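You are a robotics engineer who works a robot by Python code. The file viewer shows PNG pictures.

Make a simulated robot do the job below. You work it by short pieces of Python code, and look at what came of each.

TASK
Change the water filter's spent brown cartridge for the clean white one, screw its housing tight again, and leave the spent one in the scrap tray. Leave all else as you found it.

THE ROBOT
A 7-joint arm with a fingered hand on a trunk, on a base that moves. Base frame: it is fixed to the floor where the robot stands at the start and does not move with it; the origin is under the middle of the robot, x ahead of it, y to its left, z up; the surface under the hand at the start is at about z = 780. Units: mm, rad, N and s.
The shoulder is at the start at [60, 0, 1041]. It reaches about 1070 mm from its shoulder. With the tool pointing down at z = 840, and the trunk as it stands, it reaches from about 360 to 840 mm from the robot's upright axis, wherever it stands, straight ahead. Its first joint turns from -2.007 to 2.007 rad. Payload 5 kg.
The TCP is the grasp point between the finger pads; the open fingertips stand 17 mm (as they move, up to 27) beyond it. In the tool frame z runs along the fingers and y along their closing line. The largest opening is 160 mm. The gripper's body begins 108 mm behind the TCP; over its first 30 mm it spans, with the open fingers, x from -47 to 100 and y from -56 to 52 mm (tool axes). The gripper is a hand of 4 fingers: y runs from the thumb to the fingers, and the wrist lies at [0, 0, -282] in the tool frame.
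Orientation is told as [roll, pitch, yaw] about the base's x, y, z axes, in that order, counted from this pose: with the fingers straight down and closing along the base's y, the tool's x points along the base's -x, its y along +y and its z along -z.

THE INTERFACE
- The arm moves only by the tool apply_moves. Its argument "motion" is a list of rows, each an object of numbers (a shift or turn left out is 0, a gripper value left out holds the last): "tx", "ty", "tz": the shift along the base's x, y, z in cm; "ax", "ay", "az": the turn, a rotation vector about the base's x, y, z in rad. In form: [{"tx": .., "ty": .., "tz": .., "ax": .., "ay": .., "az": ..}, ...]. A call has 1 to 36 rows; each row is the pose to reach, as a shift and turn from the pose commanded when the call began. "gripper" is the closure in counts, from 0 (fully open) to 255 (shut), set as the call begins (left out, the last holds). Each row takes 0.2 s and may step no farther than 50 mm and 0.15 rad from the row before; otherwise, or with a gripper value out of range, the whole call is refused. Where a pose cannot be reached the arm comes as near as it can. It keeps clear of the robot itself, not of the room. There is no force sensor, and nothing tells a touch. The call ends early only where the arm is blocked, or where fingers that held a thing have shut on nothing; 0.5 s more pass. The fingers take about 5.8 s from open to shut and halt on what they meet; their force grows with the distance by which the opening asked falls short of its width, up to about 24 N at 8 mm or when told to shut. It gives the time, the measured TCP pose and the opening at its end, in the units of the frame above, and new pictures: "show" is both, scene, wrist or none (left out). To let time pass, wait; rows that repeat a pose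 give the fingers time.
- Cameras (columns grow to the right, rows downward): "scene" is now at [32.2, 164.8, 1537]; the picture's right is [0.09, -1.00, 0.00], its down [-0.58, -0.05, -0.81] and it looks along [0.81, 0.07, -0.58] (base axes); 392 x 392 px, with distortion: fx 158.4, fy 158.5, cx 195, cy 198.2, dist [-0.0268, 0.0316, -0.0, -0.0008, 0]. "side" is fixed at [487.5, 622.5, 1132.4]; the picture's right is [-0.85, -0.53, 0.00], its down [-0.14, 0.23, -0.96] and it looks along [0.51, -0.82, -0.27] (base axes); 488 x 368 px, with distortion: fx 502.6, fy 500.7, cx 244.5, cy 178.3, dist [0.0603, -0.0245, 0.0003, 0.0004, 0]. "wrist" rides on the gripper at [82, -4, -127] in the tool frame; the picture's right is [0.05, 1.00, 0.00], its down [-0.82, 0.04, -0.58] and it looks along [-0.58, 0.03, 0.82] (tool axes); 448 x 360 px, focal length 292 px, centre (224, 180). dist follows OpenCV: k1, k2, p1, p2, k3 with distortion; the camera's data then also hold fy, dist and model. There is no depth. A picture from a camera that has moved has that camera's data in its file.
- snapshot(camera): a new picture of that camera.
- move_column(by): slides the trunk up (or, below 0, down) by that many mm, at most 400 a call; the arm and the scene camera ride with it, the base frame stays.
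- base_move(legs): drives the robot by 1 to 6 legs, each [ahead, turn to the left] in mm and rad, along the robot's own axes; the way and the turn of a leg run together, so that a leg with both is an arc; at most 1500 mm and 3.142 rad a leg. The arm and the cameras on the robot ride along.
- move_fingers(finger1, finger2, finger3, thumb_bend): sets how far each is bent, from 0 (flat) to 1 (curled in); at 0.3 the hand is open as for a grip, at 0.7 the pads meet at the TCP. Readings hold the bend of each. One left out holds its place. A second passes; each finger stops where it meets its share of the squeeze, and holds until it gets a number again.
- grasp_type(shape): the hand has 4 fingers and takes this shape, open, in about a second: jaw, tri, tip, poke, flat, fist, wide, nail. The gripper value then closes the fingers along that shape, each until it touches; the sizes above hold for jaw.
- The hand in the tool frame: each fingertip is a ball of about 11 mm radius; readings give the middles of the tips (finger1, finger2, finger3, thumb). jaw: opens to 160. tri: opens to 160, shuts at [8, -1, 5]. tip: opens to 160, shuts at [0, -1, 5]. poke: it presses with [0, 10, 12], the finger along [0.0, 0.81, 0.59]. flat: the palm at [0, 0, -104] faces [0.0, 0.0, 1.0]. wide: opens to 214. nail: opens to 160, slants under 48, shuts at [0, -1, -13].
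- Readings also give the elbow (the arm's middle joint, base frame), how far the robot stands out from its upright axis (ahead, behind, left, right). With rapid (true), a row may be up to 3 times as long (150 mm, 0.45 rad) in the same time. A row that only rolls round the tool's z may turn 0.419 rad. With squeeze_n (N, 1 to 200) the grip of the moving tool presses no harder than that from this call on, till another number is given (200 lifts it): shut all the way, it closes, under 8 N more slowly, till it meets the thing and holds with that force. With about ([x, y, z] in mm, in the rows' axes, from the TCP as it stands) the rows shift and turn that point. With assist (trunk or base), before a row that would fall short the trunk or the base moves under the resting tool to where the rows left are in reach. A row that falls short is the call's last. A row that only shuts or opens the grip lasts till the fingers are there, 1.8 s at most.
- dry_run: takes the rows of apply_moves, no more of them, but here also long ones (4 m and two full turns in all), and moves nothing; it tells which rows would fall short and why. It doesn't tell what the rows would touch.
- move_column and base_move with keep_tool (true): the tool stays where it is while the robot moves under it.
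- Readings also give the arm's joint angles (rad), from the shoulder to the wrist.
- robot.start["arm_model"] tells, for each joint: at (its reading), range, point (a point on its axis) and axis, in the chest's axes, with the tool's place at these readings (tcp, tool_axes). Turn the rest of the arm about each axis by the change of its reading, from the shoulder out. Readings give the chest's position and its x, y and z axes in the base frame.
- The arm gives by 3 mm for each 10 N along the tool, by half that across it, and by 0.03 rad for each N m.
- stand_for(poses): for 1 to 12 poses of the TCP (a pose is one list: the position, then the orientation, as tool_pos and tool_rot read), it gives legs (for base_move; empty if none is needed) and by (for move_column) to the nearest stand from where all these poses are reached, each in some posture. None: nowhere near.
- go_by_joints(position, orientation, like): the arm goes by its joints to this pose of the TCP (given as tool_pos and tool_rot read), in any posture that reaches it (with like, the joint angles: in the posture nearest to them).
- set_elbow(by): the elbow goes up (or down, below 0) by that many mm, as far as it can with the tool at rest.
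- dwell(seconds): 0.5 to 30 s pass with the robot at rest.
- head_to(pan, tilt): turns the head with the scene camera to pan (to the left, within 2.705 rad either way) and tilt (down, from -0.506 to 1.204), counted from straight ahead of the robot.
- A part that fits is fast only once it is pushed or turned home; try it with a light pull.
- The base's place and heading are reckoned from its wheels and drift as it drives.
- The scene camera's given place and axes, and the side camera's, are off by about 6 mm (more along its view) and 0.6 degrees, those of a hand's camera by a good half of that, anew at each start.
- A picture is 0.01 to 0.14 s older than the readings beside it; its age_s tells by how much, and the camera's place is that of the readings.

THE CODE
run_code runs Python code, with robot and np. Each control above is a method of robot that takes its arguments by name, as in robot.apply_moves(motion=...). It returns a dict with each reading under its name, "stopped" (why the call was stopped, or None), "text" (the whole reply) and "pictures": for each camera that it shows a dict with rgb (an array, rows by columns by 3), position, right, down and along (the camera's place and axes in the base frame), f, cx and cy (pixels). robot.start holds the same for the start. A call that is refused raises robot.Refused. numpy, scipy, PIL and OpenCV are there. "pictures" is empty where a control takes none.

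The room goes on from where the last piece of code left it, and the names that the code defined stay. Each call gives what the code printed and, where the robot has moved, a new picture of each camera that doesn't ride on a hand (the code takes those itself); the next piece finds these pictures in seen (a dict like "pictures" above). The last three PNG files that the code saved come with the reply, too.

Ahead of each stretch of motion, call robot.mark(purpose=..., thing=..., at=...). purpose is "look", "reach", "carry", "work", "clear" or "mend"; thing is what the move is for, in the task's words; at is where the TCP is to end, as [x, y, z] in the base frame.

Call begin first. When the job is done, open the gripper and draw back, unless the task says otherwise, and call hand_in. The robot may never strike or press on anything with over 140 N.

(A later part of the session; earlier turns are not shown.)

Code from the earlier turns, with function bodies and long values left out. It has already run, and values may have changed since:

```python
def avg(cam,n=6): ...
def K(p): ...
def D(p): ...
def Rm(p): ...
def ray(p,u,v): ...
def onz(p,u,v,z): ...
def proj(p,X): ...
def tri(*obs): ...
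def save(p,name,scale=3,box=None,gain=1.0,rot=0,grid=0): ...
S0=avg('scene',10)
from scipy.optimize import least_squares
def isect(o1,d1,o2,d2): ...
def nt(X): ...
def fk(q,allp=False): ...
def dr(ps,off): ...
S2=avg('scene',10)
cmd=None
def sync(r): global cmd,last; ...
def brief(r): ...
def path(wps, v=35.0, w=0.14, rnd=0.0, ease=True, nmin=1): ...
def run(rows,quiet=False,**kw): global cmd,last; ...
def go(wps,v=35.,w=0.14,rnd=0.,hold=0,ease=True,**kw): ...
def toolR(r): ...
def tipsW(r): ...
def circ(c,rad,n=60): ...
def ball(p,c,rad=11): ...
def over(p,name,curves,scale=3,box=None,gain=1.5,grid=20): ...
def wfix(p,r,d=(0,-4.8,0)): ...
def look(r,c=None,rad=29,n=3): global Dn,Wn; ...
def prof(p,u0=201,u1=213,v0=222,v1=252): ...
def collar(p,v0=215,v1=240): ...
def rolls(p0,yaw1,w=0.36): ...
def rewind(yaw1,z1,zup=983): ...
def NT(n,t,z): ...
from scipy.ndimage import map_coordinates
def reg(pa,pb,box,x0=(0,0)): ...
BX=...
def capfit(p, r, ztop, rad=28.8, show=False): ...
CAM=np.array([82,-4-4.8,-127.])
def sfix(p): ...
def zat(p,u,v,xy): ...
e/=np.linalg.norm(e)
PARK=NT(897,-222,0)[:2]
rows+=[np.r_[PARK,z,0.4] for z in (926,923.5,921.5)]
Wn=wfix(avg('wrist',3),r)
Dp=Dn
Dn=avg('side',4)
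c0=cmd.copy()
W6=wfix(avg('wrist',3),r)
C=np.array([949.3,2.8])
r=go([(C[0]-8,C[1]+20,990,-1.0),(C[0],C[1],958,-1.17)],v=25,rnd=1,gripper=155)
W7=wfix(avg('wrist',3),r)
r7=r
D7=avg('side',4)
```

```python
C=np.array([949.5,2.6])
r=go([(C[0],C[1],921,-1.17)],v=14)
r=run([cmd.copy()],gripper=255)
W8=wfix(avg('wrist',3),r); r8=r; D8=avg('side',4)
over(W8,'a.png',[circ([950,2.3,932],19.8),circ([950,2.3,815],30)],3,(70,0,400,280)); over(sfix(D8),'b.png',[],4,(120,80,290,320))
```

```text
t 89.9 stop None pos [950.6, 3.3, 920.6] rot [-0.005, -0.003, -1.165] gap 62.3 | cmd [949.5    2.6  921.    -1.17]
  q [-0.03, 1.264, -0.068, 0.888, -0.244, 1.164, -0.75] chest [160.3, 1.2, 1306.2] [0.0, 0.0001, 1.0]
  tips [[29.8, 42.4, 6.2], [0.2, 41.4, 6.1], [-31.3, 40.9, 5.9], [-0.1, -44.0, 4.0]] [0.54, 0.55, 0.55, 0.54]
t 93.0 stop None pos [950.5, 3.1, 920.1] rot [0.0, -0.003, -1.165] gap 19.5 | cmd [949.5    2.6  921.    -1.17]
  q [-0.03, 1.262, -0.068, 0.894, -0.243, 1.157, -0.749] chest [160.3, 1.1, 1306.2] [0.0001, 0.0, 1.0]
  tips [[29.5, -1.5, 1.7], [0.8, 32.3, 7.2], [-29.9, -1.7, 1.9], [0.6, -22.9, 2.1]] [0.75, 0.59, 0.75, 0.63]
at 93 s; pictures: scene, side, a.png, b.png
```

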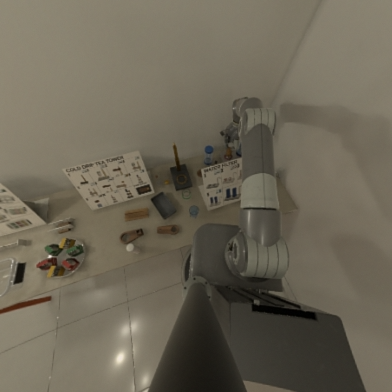

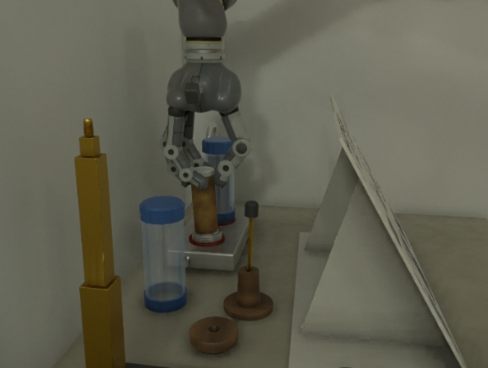

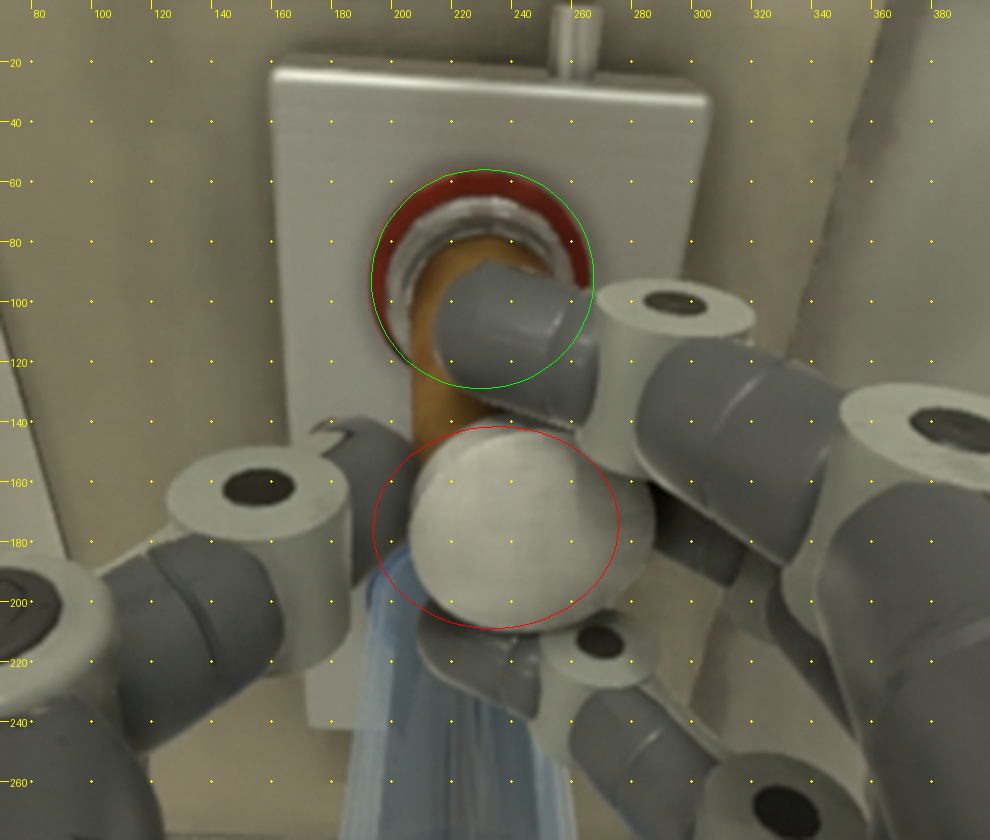

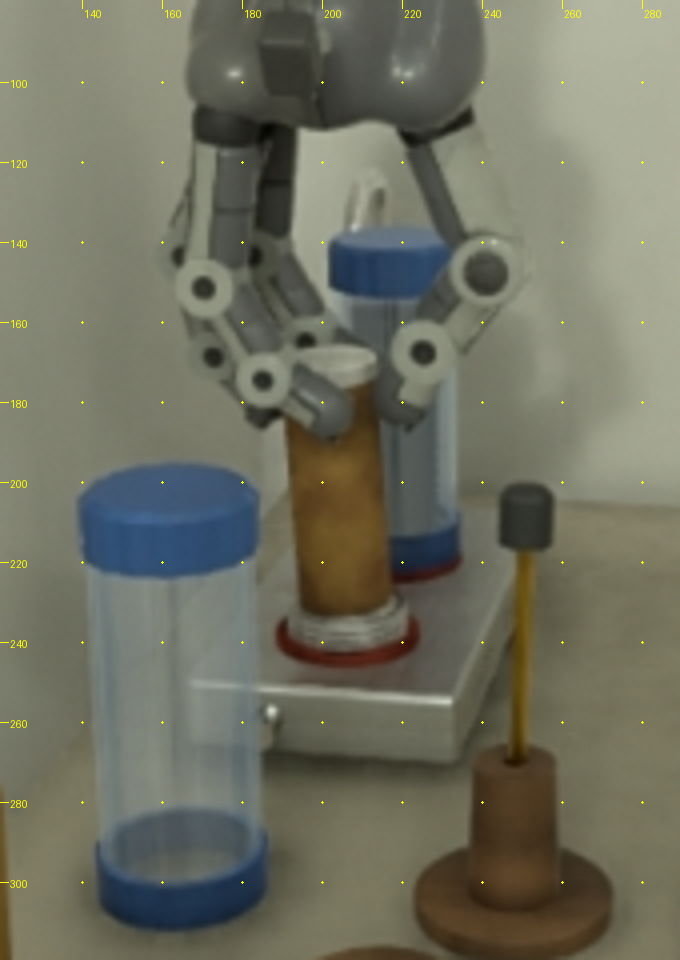

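```python
robot.mark(purpose='carry',thing='spent brown cartridge',at=[535,420,900])
c0=cmd.copy()
r=run([c0+[0,0,dz,0] for dz in (0,0,1,3,6,10,15,21,27,32,35)],squeeze_n=10)
W9=wfix(avg('wrist',3),r); r9=r; D9=avg('side',4)
for n,b in BX.items(): print(n,reg(D7,D9,b))
over(W9,'a.png',[circ([950,2.3,815],30)],3,(70,0,400,280)); over(sfix(D9),'b.png',[],5,(140,90,270,280))
```

```text
t 95.6 stop None pos [950.4, 1.7, 957.5] rot [-0.003, -0.004, -1.166] gap 16.0 | cmd [949.5    2.6  956.    -1.17]
  q [-0.033, 1.197, -0.072, 0.923, -0.257, 1.204, -0.764] chest [160.4, 1.1, 1306.2] [0.0002, 0.0, 1.0]
  tips [[30.4, 2.4, 5.0], [0.5, 30.9, 6.4], [-30.3, 2.5, 4.8], [0.2, -25.4, 4.4]] [0.73, 0.6, 0.73, 0.63]
baseL [ 0.008 -0.008]
baseR [ 0.008 -0.021]
collar [0.04  0.864]
h2 [-0.027  0.023]
cart [0.211 5.369]
at 96 s; pictures: scene, side, a.png, b.png
```

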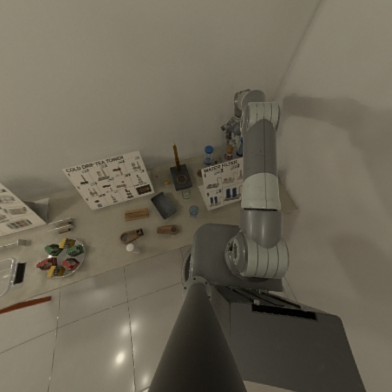

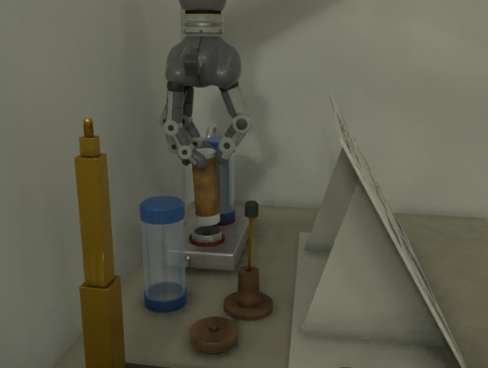

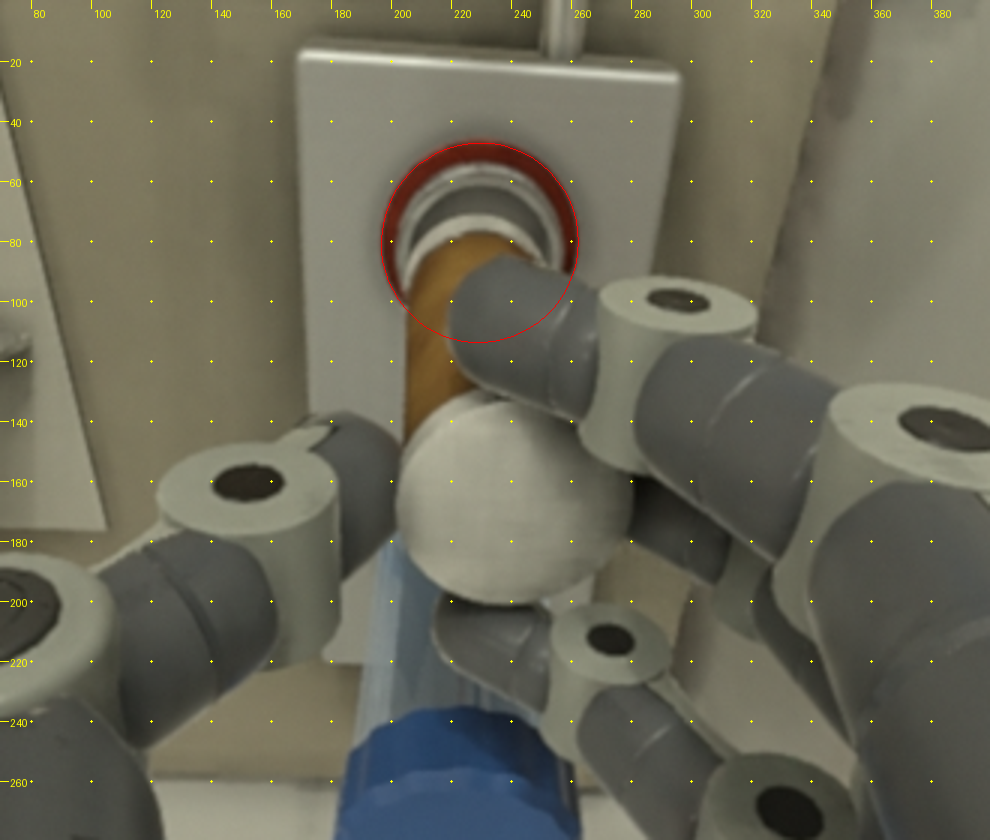

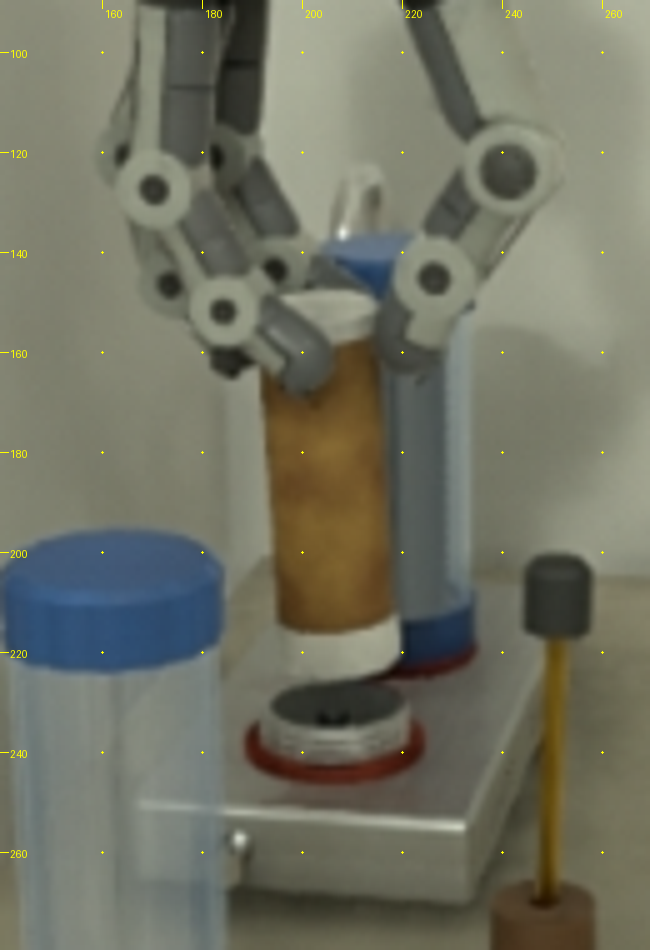

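```python
tc=[tri((S0,*a),(S2,*b)) for a,b in zip([(144,247),(158.5,238.7),(173,260),(156,268.5)],[(148.5,196),(160.5,188),(174.5,207),(162.5,215.5)])]
print(tc); print([onz(S2,*b,815) for b in [(148.5,196),(160.5,188),(174.5,207),(162.5,215.5)]])
print('white',tri((S0,101,305.8),(S2,126,245.6)),onz(S2,126,245.6,903))
TR=np.mean([onz(S2,*b,815) for b in [(148.5,196),(160.5,188),(174.5,207),(162.5,215.5)]],0)[:2]+[-4,8]; print(TR)
wp=[(940,10,1170,-1.17),(TR[0]+50,TR[1]-50,1170,-0.35),(TR[0],TR[1],990,-0.24)]
rows=path(wp,v=38,rnd=2.5)
def dry(rows): return robot.dry_run(motion=[dict(tx=float(p[0]-cmd[0])/10,ty=float(p[1]-cmd[1])/10,tz=float(p[2]-cmd[2])/10,az=float(p[3]-cmd[3])) for p in rows])['text'].split('\n')[0]
t=dry(rows);print(len(rows),t)
if t.startswith('every'):
    robot.mark(purpose='carry',thing='spent brown cartridge',at=[float(TR[0]),float(TR[1]),900])
    r=run(rows,squeeze_n=13)
    W10=wfix(avg('wrist',3),r); r10=r; S10=avg('scene',6)
    over(W10,'a.png',[circ(np.r_[TR,788],20)],2.5); save(S10,'b.png',6,(100,100,280,280),1.5,grid=20)
```

```text
[(array([552.042, 491.776, 814.437]), [0.3, 0.3]), (array([613.464, 426.582, 817.276]), [0.4, 0.4]), (array([501.786, 321.965, 792.887]), [0.2, 0.2]), (array([428.711, 382.196, 827.873]), [3.7, 3.7])]
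[array([551.747, 491.838, 815.   ]), array([614.665, 426.882, 815.   ]), array([493.562, 318.351, 815.   ]), array([433.4  , 381.671, 815.   ])]
white (array([234.91 , 515.24 , 901.568]), [0.6, 0.6]) [235.045 513.991 903.   ]
[519.344 412.686]
26 every row is in reach
t 101.3 stop None pos [521.2, 412.6, 989.6] rot [-0.001, 0.005, -0.238] gap 15.1 | cmd [519.344 412.686 990.     -0.24 ]
  q [-0.78, 0.679, 0.187, 1.918, -0.377, 0.654, -0.394] chest [160.6, 1.2, 1306.0] [0.0003, 0.0001, 1.0]
  tips [[30.4, 2.4, 5.0], [0.5, 30.9, 6.4], [-30.2, 0.1, 4.9], [0.2, -25.4, 4.4]] [0.73, 0.6, 0.74, 0.64]
at 101 s; pictures: scene, side, a.png, b.png
```

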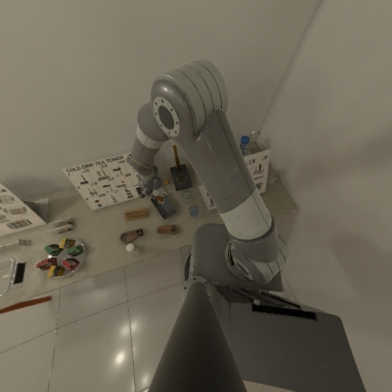

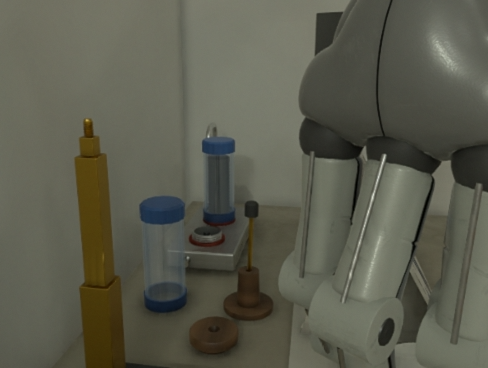

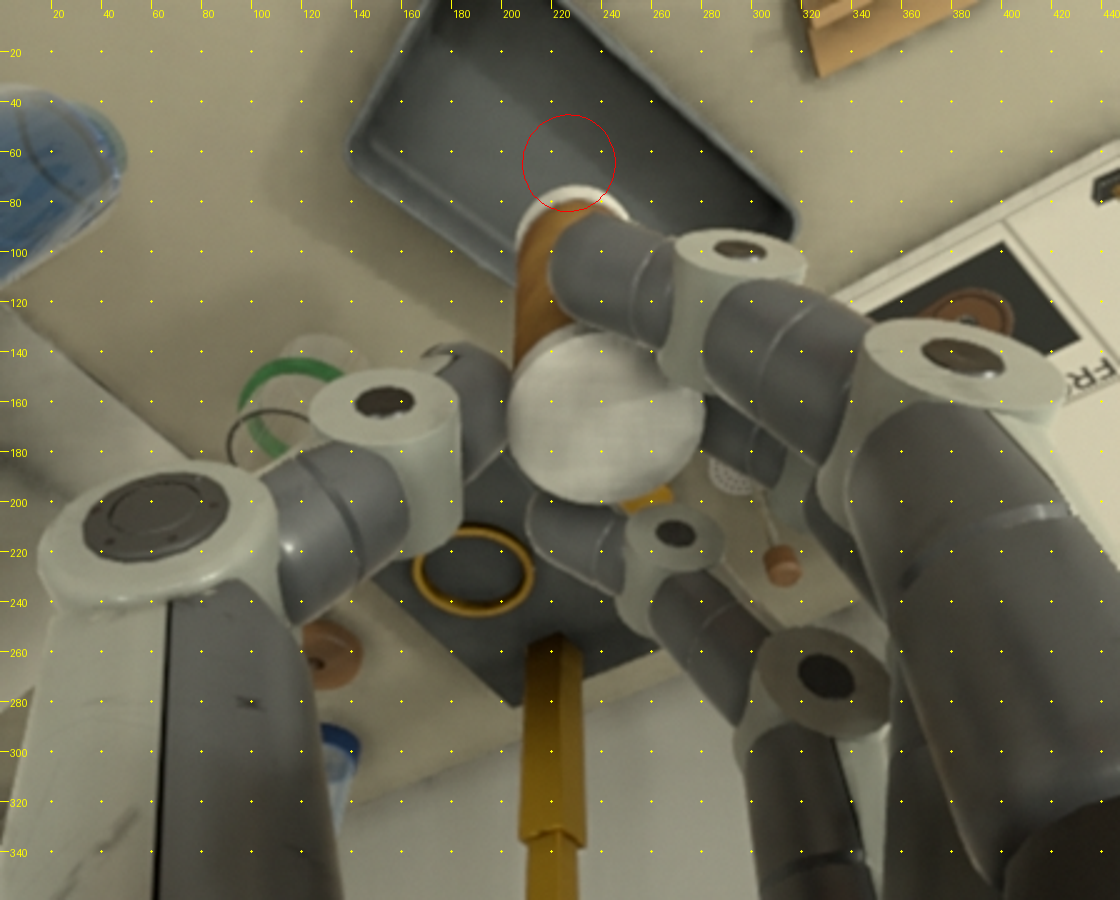

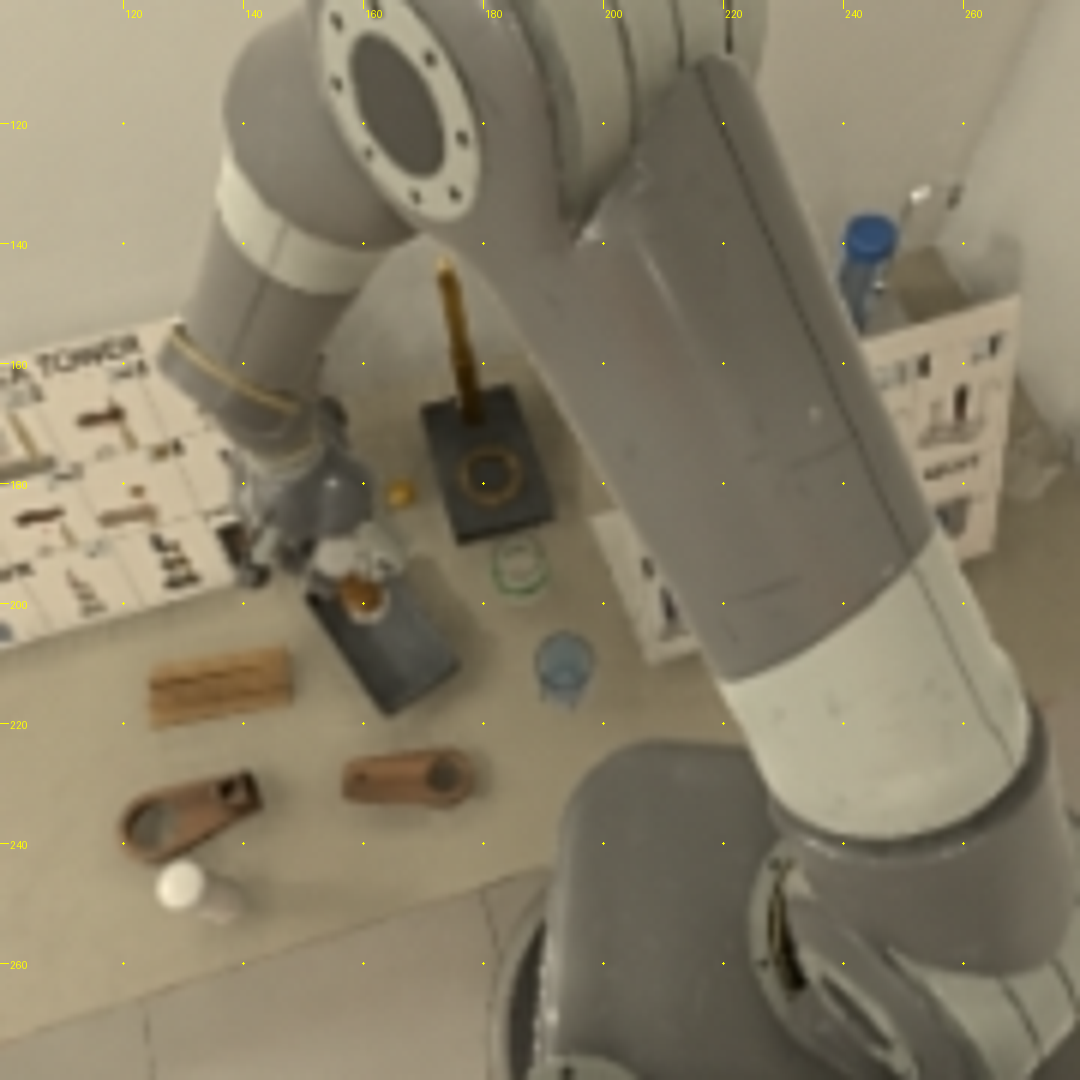

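```python
d9=sfix(D9)
b=zat(d9,208,225.7,np.array([949,2.3])+e*19.8); t=zat(d9,203.8,150.0,np.array([953,4])); print(b,t,r9['tool_pos'])
print([onz(W10,u,v,818) for u,v in [(136,63),(321,87)]])
TR=np.array([519.,409.5])
zt=789+(956-b[2]); print(zt)
rows=path([(TR[0],TR[1],zt+8,-0.24)],v=22)+[np.r_[TR,zt+d,-0.24] for d in (4,1.5,0)]
r=run(rows)
W11=wfix(avg('wrist',3),r); r11=r
over(W11,'a.png',[circ(np.r_[TR,789],20)],2.5)
```

```text
[936.251  17.496 845.955] [951.881   3.161 965.011] [950.4, 1.7, 957.5]
[array([493.337, 326.584, 818.   ]), array([550.706, 504.481, 818.   ])]
899.0446843130635
t 103.3 stop None pos [520.4, 408.5, 898.9] rot [0.003, -0.002, -0.237] gap 15.5 | cmd [519.    409.5   899.045  -0.24 ]
  q [-0.822, 0.864, 0.133, 1.888, -0.379, 0.468, -0.3] chest [160.3, 1.3, 1306.0] [0.0001, 0.0002, 1.0]
  tips [[29.5, 2.1, 4.1], [0.5, 30.9, 6.4], [-30.2, 0.1, 4.9], [0.2, -25.4, 4.4]] [0.73, 0.6, 0.74, 0.64]
at 103 s; pictures: scene, side, a.png
```

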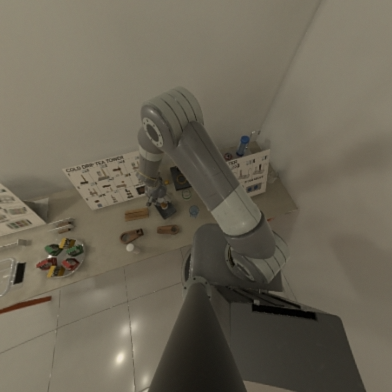

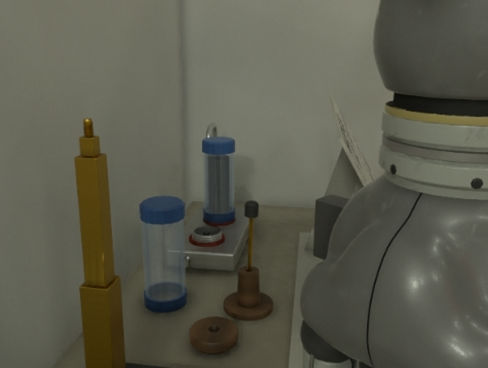

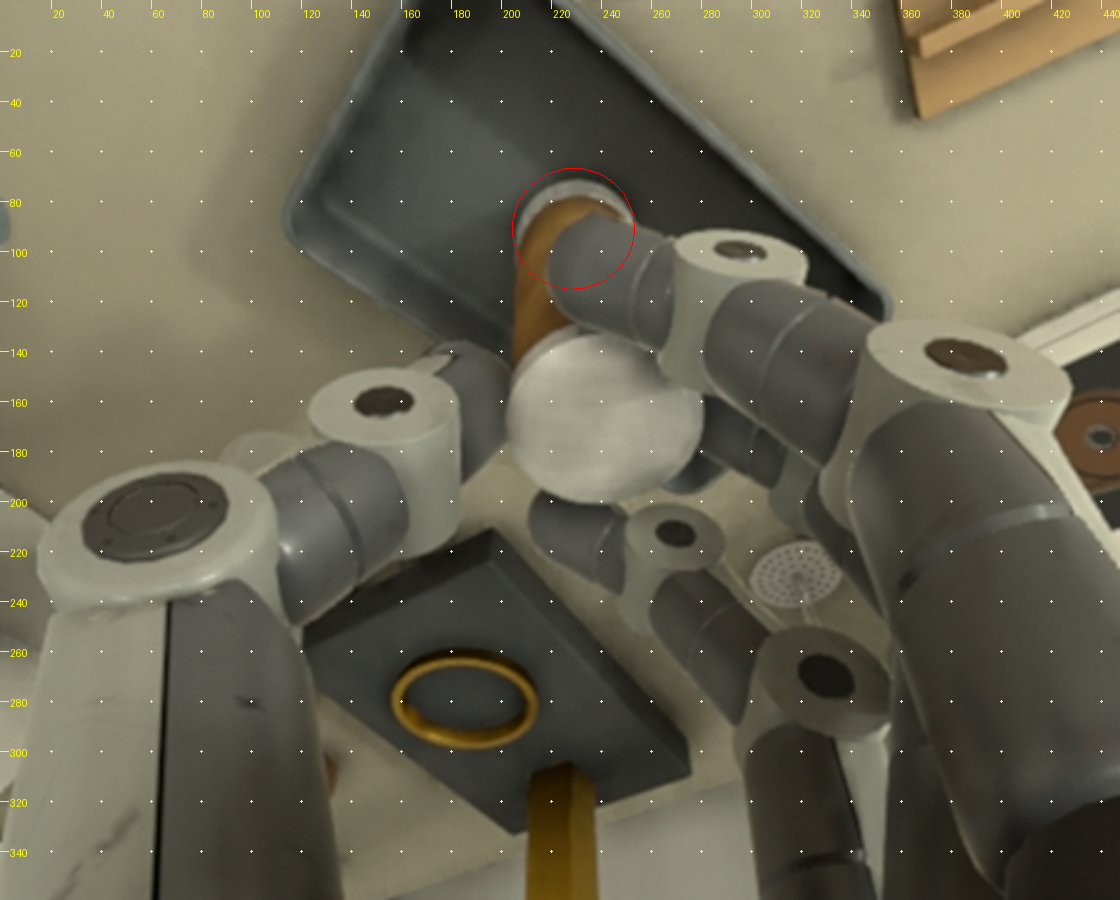

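```python
r=run([cmd+[0,0,-1.3,0],cmd+[0,0,-2.6,0]])
Wn=wfix(avg('wrist',3),r)
for n,b in dict(bottom=(208,66,250,84),top=(198,150,285,203),base=(150,255,220,302),tray=(108,70,135,110)).items(): print(n,reg(W11,Wn,b))
X=onz(W11,185,280,810);q=dict(W11,position=W11['position']-[0,0,2.6]);print('expected if free',proj(q,X)-proj(W11,X))
over(Wn,'a.png',[],4,(140,40,320,230))
```

```text
t 103.8 stop None pos [519.8, 411.0, 898.9] rot [0.005, -0.002, -0.237] gap 15.7 | cmd [519.    409.5   896.445  -0.24 ]
  q [-0.824, 0.867, 0.133, 1.887, -0.379, 0.464, -0.297] chest [160.1, -0.0, 1306.6] [-0.0002, 0.0, 1.0]
  tips [[29.5, 2.1, 4.1], [0.5, 30.9, 6.4], [-30.2, 0.1, 4.9], [0.2, -25.4, 4.4]] [0.73, 0.6, 0.74, 0.64]
bottom [0.171 0.477]
top [-0.211  0.521]
base [-0.383  1.126]
tray [-0.763  0.832]
expected if free [[-0.231  1.875]]
at 104 s; pictures: scene, side, a.png
```

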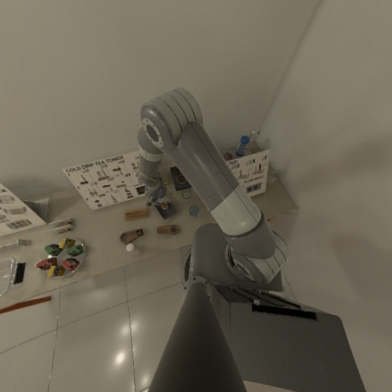

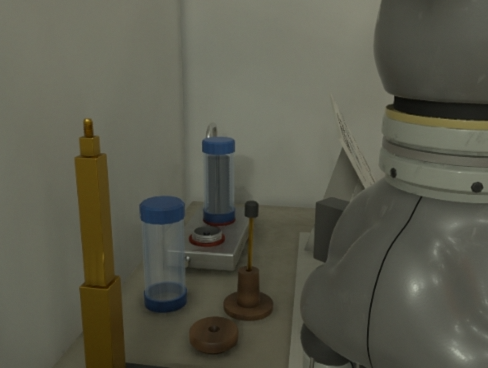

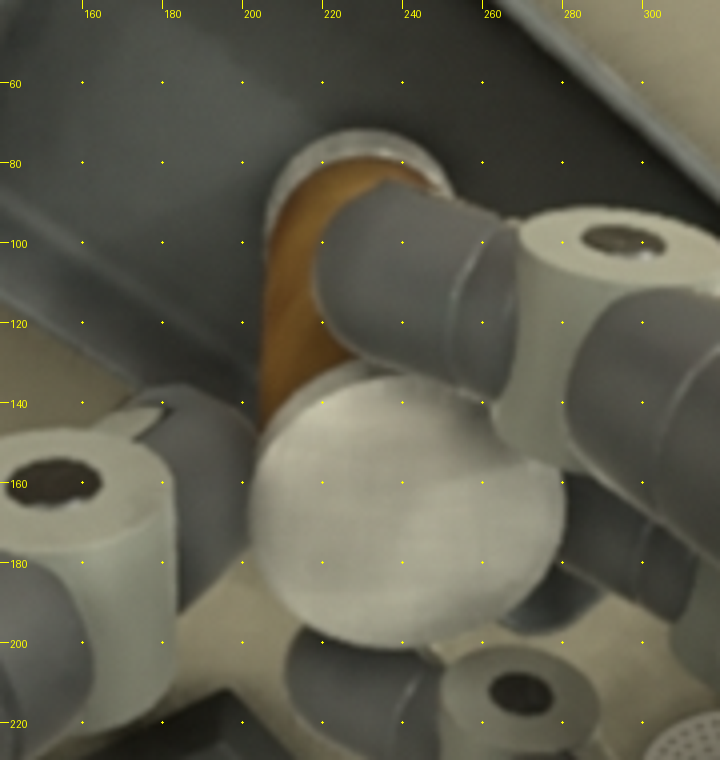

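```python
robot.mark(purpose='clear',thing='spent brown cartridge',at=[float(TR[0]),float(TR[1]),960])
c0=cmd.copy()
r=run([c0+[0,0,1,0]]*7+[c0+[0,0,dz,0] for dz in (4,12,26,42,54,60)],gripper=145)
W12=wfix(avg('wrist',2),r)
over(W12,'a.png',[],2)
WC=np.array([233.,525])
rows=path([(TR[0]-100,TR[1]+40,975,0),(WC[0],WC[1],955,0.38)],v=36,rnd=2)
t=dry(rows);print(t)
if t.startswith('every'):
    robot.mark(purpose='reach',thing='clean white cartridge',at=[233,525,893])
    r=run(rows)
    W13=wfix(avg('wrist',3),r); r13=r; S13=avg('scene',6)
    over(W13,'b.png',[circ(np.r_[WC,905],19.8),circ(np.r_[WC,786],19.8)],2.5); save(S13,'c.png',6,(100,140,250,280),1.5,grid=20)
```

```text
t 106.8 stop None pos [520.0, 409.2, 956.5] rot [0.003, -0.002, -0.237] gap 68.9 | cmd [519.    409.5   956.445  -0.24 ]
  q [-0.812, 0.737, 0.148, 1.925, -0.358, 0.569, -0.365] chest [160.3, 1.4, 1304.9] [0.0, 0.0002, 1.0]
  tips [[30.2, 44.8, 5.9], [0.4, 44.1, 7.4], [-30.6, 43.9, 6.6], [-0.4, -48.2, 3.6]] [0.53, 0.53, 0.53, 0.53]
every row is in reach
t 109.4 stop None pos [234.3, 524.4, 953.9] rot [-0.006, -0.003, 0.385] gap 68.9 | cmd [233.   525.   955.     0.38]
  q [-1.328, 0.78, 0.264, 1.861, -0.532, 0.639, -0.281] chest [160.2, 1.8, 1304.9] [-0.0001, 0.0005, 1.0]
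  tips [[30.2, 44.8, 5.9], [0.4, 44.1, 7.4], [-30.6, 43.9, 6.6], [-0.4, -48.2, 3.6]] [0.53, 0.53, 0.53, 0.53]
at 109 s; pictures: scene, side, a.png, b.png, c.png
```

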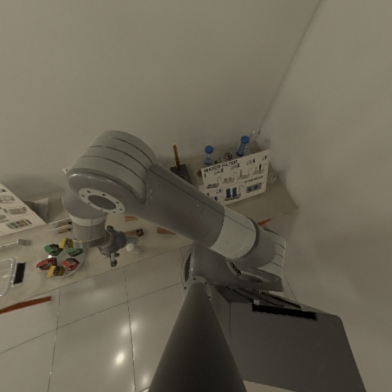

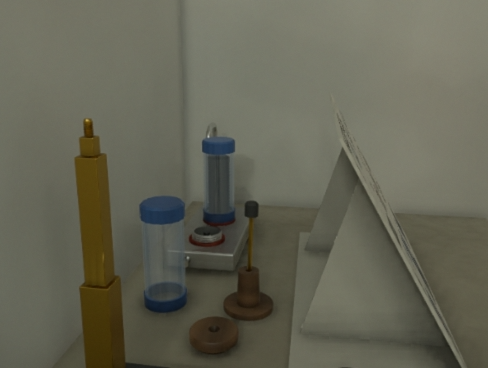

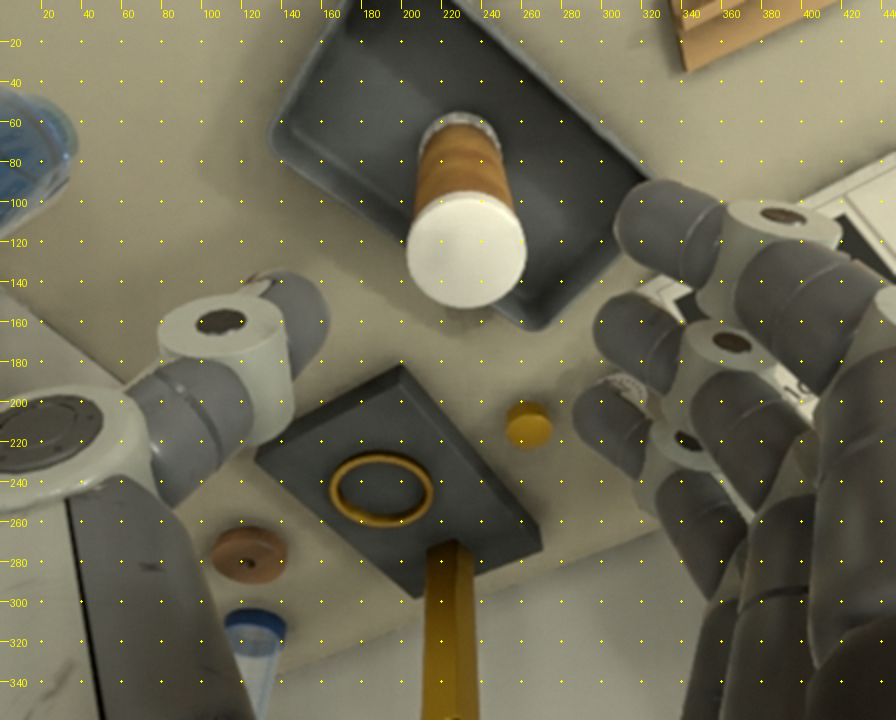

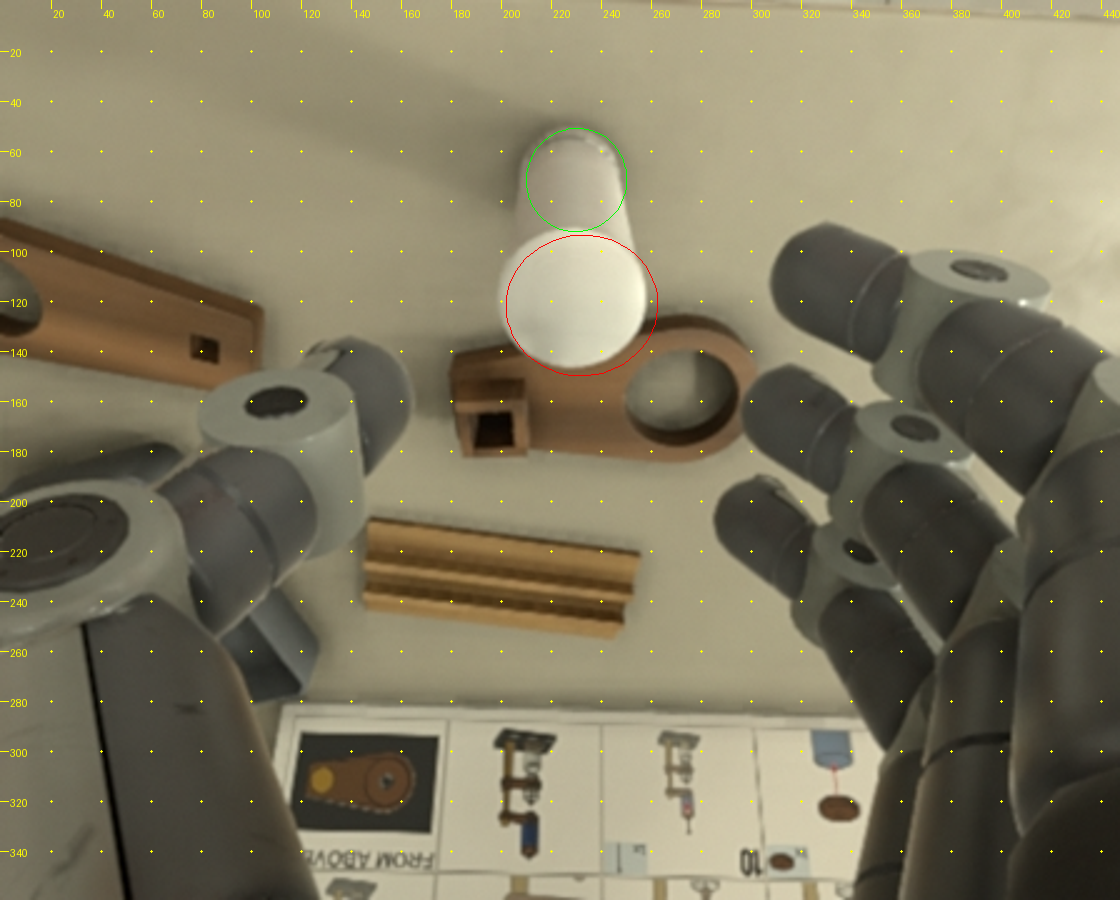

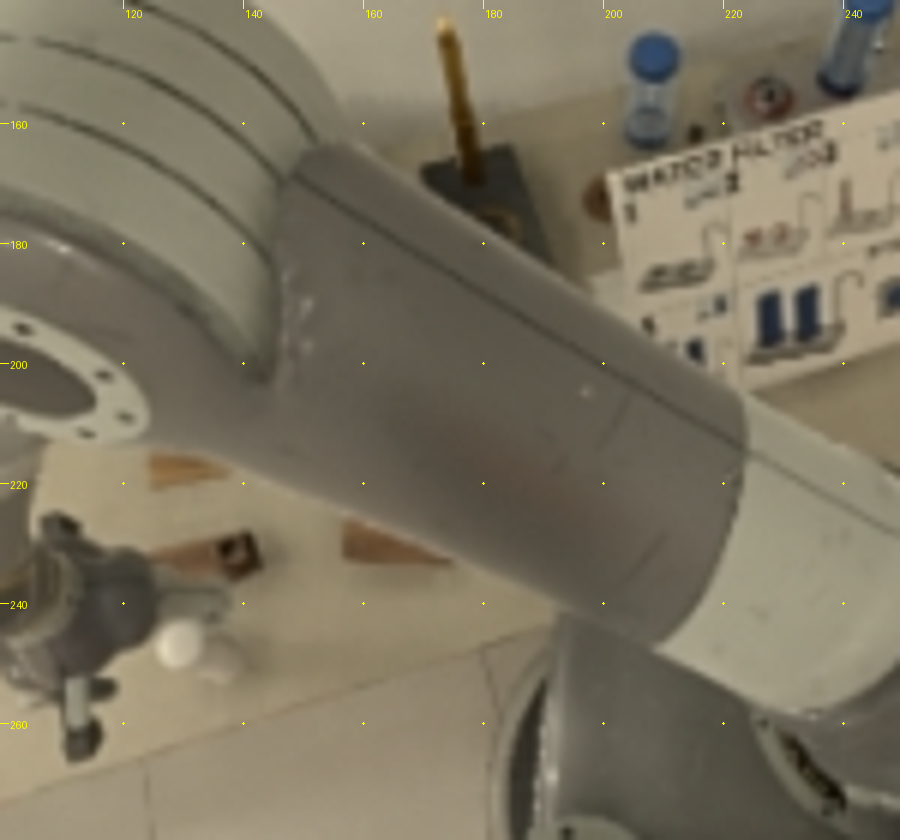

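```python
def topfit(p,c0,ztop,thr,r0=15,r1=55,ths=np.linspace(0.0,np.pi,50)):
    a=np.asarray(p['rgb'],float)[...,2]; pts=[]
    for th in ths:
        t=np.arange(r0,r1,.25); u=c0[0]+t*np.cos(th); v=c0[1]+t*np.sin(th)
        x=map_coordinates(a,[v,u],order=3); k=np.argmin(np.gradient(x)); pts.append(onz(p,u[k],v[k],ztop-.5)[:2])
    pts=np.array(pts)
    return least_squares(lambda x:np.linalg.norm(pts-x[:2],axis=1)-x[2],np.r_[pts.mean(0),20],loss='soft_l1',f_scale=.3).x
def tcpof(p,r): return p['position']-toolR(r)@CAM
for z in (901,903,905): print(z,topfit(W13,(228.6,119.5),z,0),tcpof(W13,r13))
for z in (930,932,934): print(z,topfit(W7,(232,138),z,0),tcpof(W7,r7))
f=topfit(W13,(228.6,119.5),903,0)
WC=cmd[:2]+(f[:2]-tcpof(W13,r13)[:2])-(toolR(r13)@[-0.5,2.0,0])[:2]; print(WC)
r=go([(WC[0],WC[1],930,0.38),(WC[0],WC[1],890,0.38)],v=18,rnd=1,gripper=160)
W14=wfix(avg('wrist',3),r); r14=r
r=run([cmd.copy()],gripper=255,squeeze_n=10)
W15=wfix(avg('wrist',3),r); r15=r
over(W14,'a.png',[circ(np.r_[f[:2],903],19.8),circ(np.r_[f[:2],786],19.8)],4,(140,40,330,240))
over(W15,'b.png',[circ(np.r_[f[:2],903],19.8),circ(np.r_[f[:2],786],19.8)],4,(140,40,330,240))
```

```text
901 [234.013 522.632  19.746] [235.034 525.04  955.425]
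903 [233.217 522.236  19.529] [235.034 525.04  955.425]
905 [232.421 521.84   19.312] [235.034 525.04  955.425]
930 [952.037   5.775  24.672] [950.013   1.717 959.682]
932 [951.505   6.644  24.36 ] [950.013   1.717 959.682]
934 [950.974   7.513  24.047] [950.013   1.717 959.682]
[231.47  520.155]
t 111.0 stop None pos [231.8, 519.0, 891.3] rot [-0.004, -0.001, 0.385] gap 59.5 | cmd [231.47  520.155 890.      0.38 ]
  q [-1.368, 0.908, 0.215, 1.841, -0.543, 0.508, -0.201] chest [160.2, 1.5, 1304.9] [-0.0001, 0.0002, 1.0]
  tips [[29.0, 40.6, 7.1], [-0.6, 39.9, 5.7], [-30.2, 40.2, 6.5], [0.2, -41.9, 4.2]] [0.55, 0.55, 0.55, 0.55]
t 114.3 stop None pos [232.0, 519.4, 891.0] rot [0.0, -0.002, 0.385] gap 16.8 | cmd [231.47  520.155 890.      0.38 ]
  q [-1.368, 0.908, 0.215, 1.84, -0.543, 0.508, -0.201] chest [160.3, 1.6, 1304.9] [0.0, 0.0003, 1.0]
  tips [[30.3, -1.0, 4.1], [-0.1, 29.8, 6.9], [-29.8, 4.5, 4.9], [0.1, -26.2, 3.8]] [0.74, 0.6, 0.72, 0.63]
at 114 s; pictures: scene, side, a.png, b.png
```

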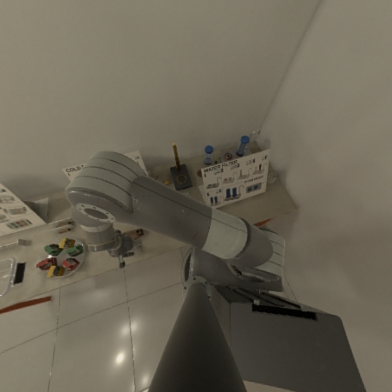

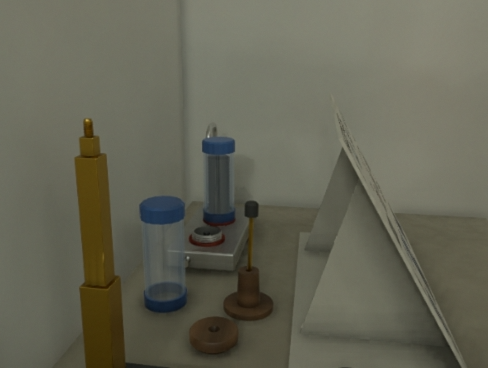

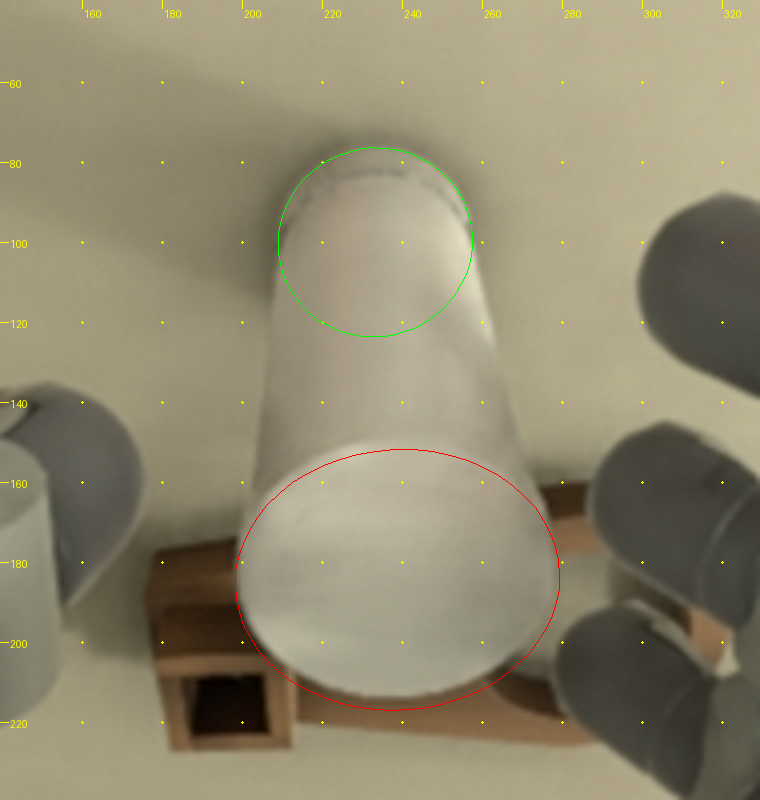

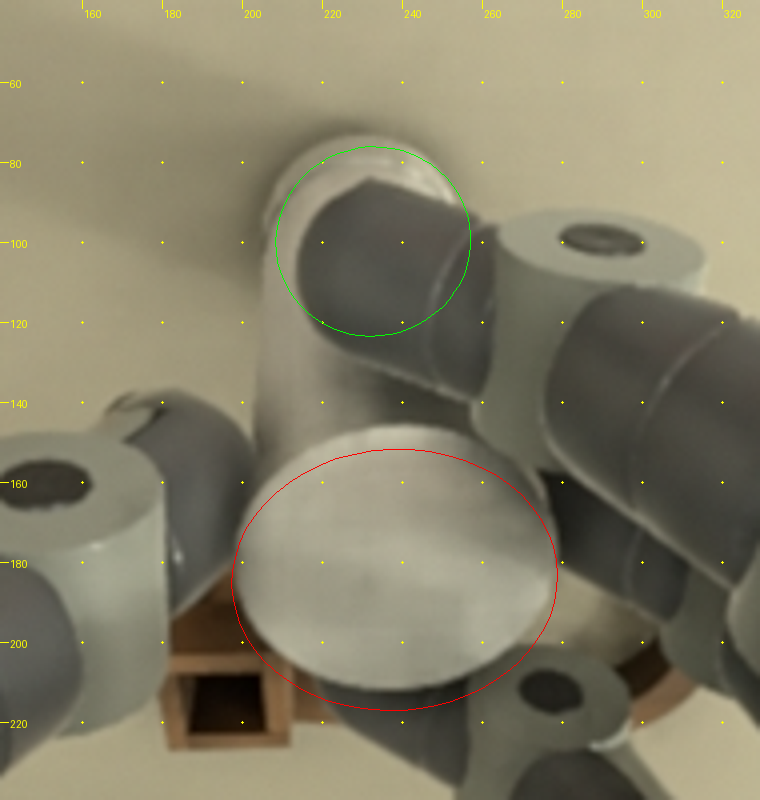

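```python
De=avg('side',6)
C=np.array([949.3,2.3])
rows=path([(WC[0]+5,WC[1]-3,1040,0.38),(520,340,1180,-0.3),(935,15,1180,-1.1),(C[0],C[1],1020,-1.17),(C[0],C[1],946,-1.17)],v=40,rnd=2.2)
t=dry(rows);print(len(rows),t)
if t.startswith('every') and len(rows)<=36:
    robot.mark(purpose='carry',thing='clean white cartridge',at=[949,2,920])
    r=run(rows)
    W16=wfix(avg('wrist',4),r); r16=r; D16=avg('side',6)
    over(W16,'a.png',[circ([950,2.3,815],30)],5,(160,30,310,230)); over(sfix(D16),'b.png',[],8,(160,135,260,260),grid=10); over(De,'c.png',[],16,(180,215,235,255),grid=10)
```

```text
34 every row is in reach
t 121.6 stop None pos [950.8, 0.7, 946.5] rot [0.0, -0.002, -1.166] gap 16.3 | cmd [949.3    2.3  946.    -1.17]
  q [-0.063, 1.22, -0.145, 0.916, -0.168, 1.194, -0.801] chest [161.0, -0.5, 1306.5] [0.0001, 0.0001, 1.0]
  tips [[30.3, -1.0, 4.1], [-0.1, 29.8, 6.9], [-30.6, 3.8, 5.9], [0.1, -26.2, 3.8]] [0.74, 0.6, 0.72, 0.63]
at 122 s; pictures: scene, side, a.png, b.png, c.png
```

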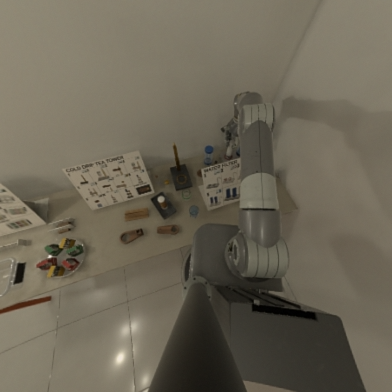

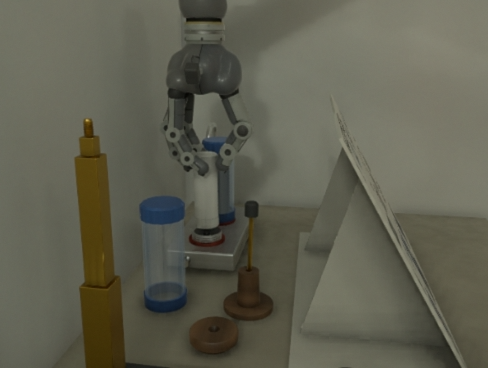

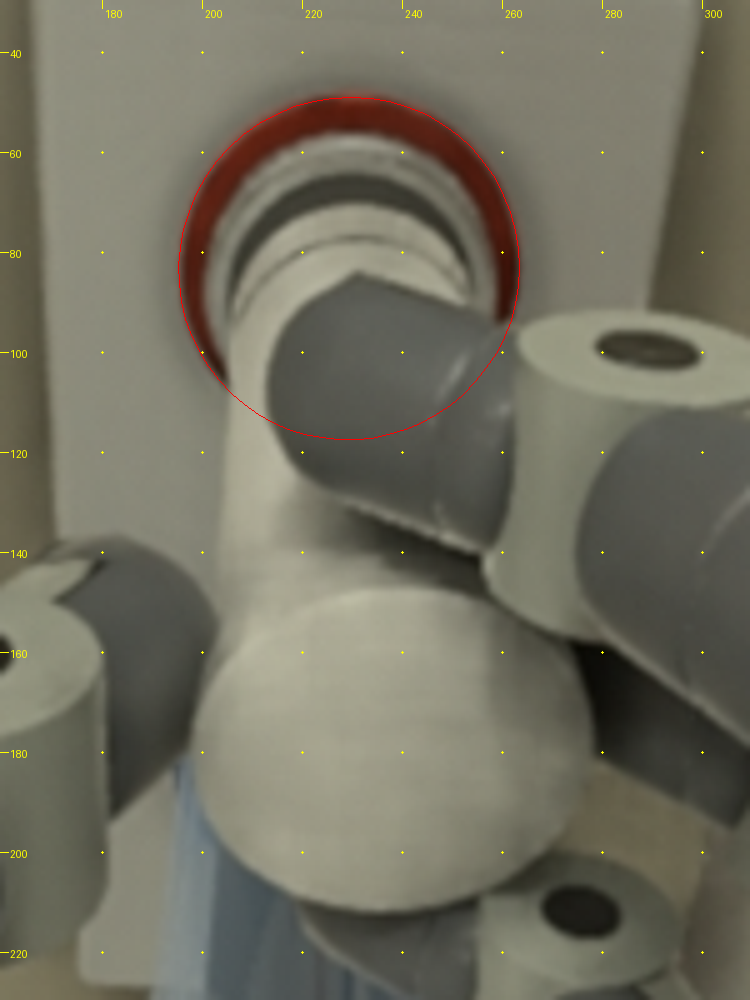

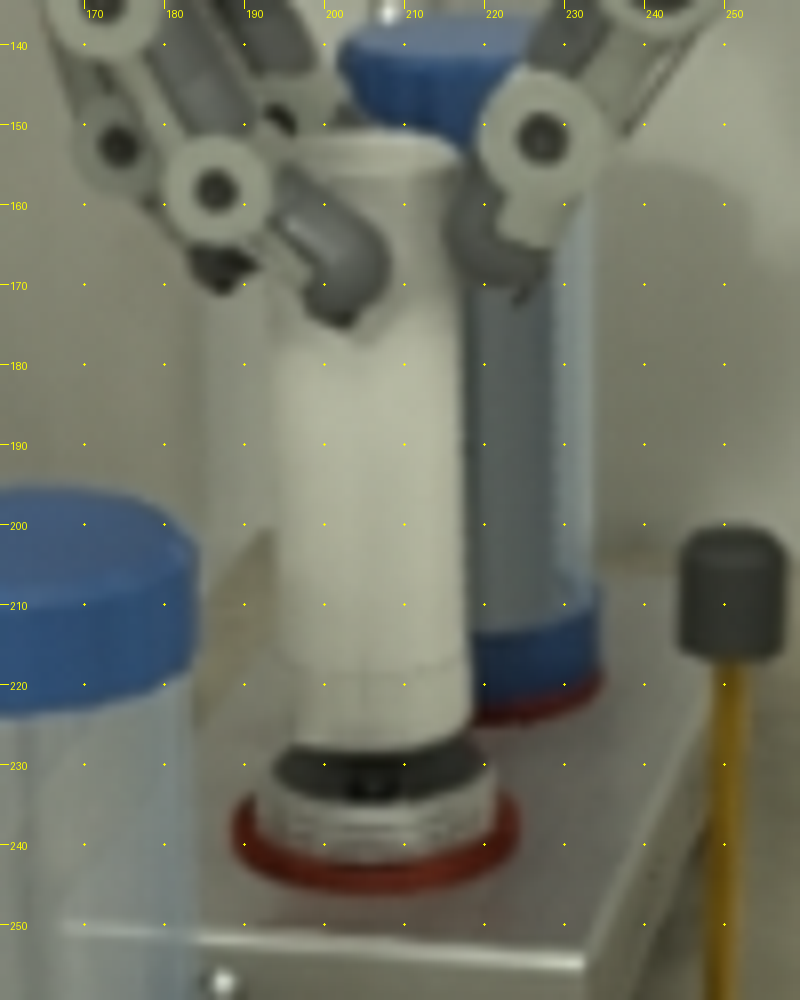

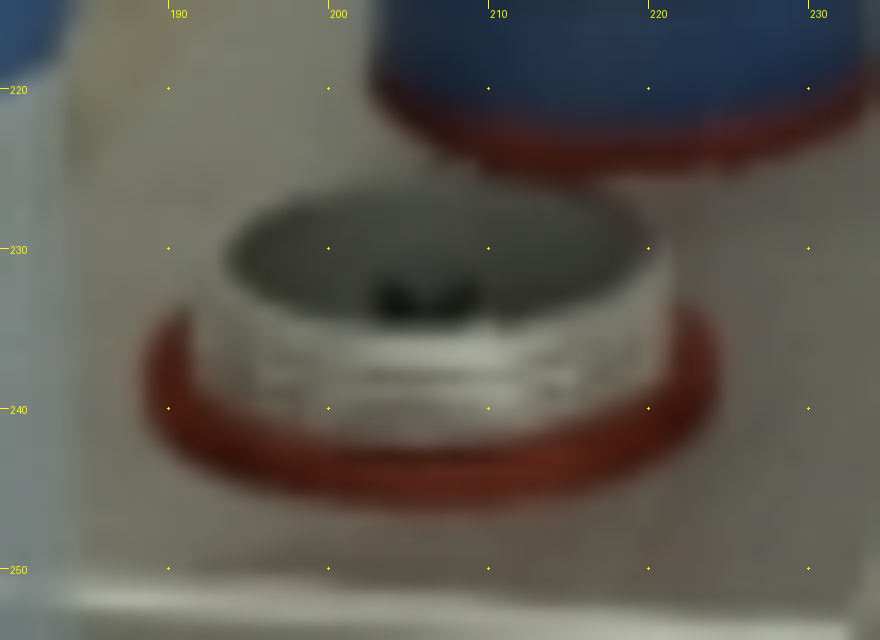

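```python
d=sfix(D16); h=np.array([950,2.3])
zb=zat(d,206.4,234.7,h+e*21.7)[2]; zc=zat(d,206.6,228.6,h+e*19.6)[2]; print('boss top',zb,zat(d,206.4,230.2,h)[2],'cart bottom',zc,'cart top',zat(d,205,153.5,h)[2])
def edgefit(p,c0,z,r0,r1,sign,ths,ch=2,rad=None):
    a=np.asarray(p['rgb'],float)[...,ch]; pts=[]
    for th in ths:
        t=np.arange(r0,r1,.1); u=c0[0]+t*np.cos(th); v=c0[1]+t*np.sin(th)
        x=map_coordinates(a,[v,u],order=3); k=np.argmax(sign*np.gradient(x)); pts.append(onz(p,u[k],v[k],z)[:2])
    pts=np.array(pts); c=onz(p,*c0,z)[:2]
    f=least_squares(lambda x:np.linalg.norm(pts-x[:2],axis=1)-x[2],np.r_[c,20],loss='soft_l1',f_scale=.3).x
    g=least_squares(lambda x:np.linalg.norm(pts-x[:2],axis=1)-rad,c,loss='soft_l1',f_scale=.3).x
    return f,g
ths=np.linspace(-2.6,-0.55,40)
bo=edgefit(W16,(229.3,90),zb,23,28,1,ths,rad=21.5); ca=edgefit(W16,(229.7,95),zc,22,27.5,-1,ths,rad=19.6); print(bo,ca)
over(W16,'a.png',[circ(np.r_[bo[1],zb],21.5),circ(np.r_[ca[1],zc],19.6),circ(np.r_[bo[1],zc+118],19.6)],6,(180,40,290,220))
```

```text
boss top 831.2015200740946 830.4147228320048 cart bottom 840.7851719198882 cart top 959.4438472480617
(array([949.391,   3.771,  20.358]), array([949.997,   2.602])) (array([950.674,   2.197,  20.144]), array([950.377,   2.753]))
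at 122 s; pictures: a.png
```

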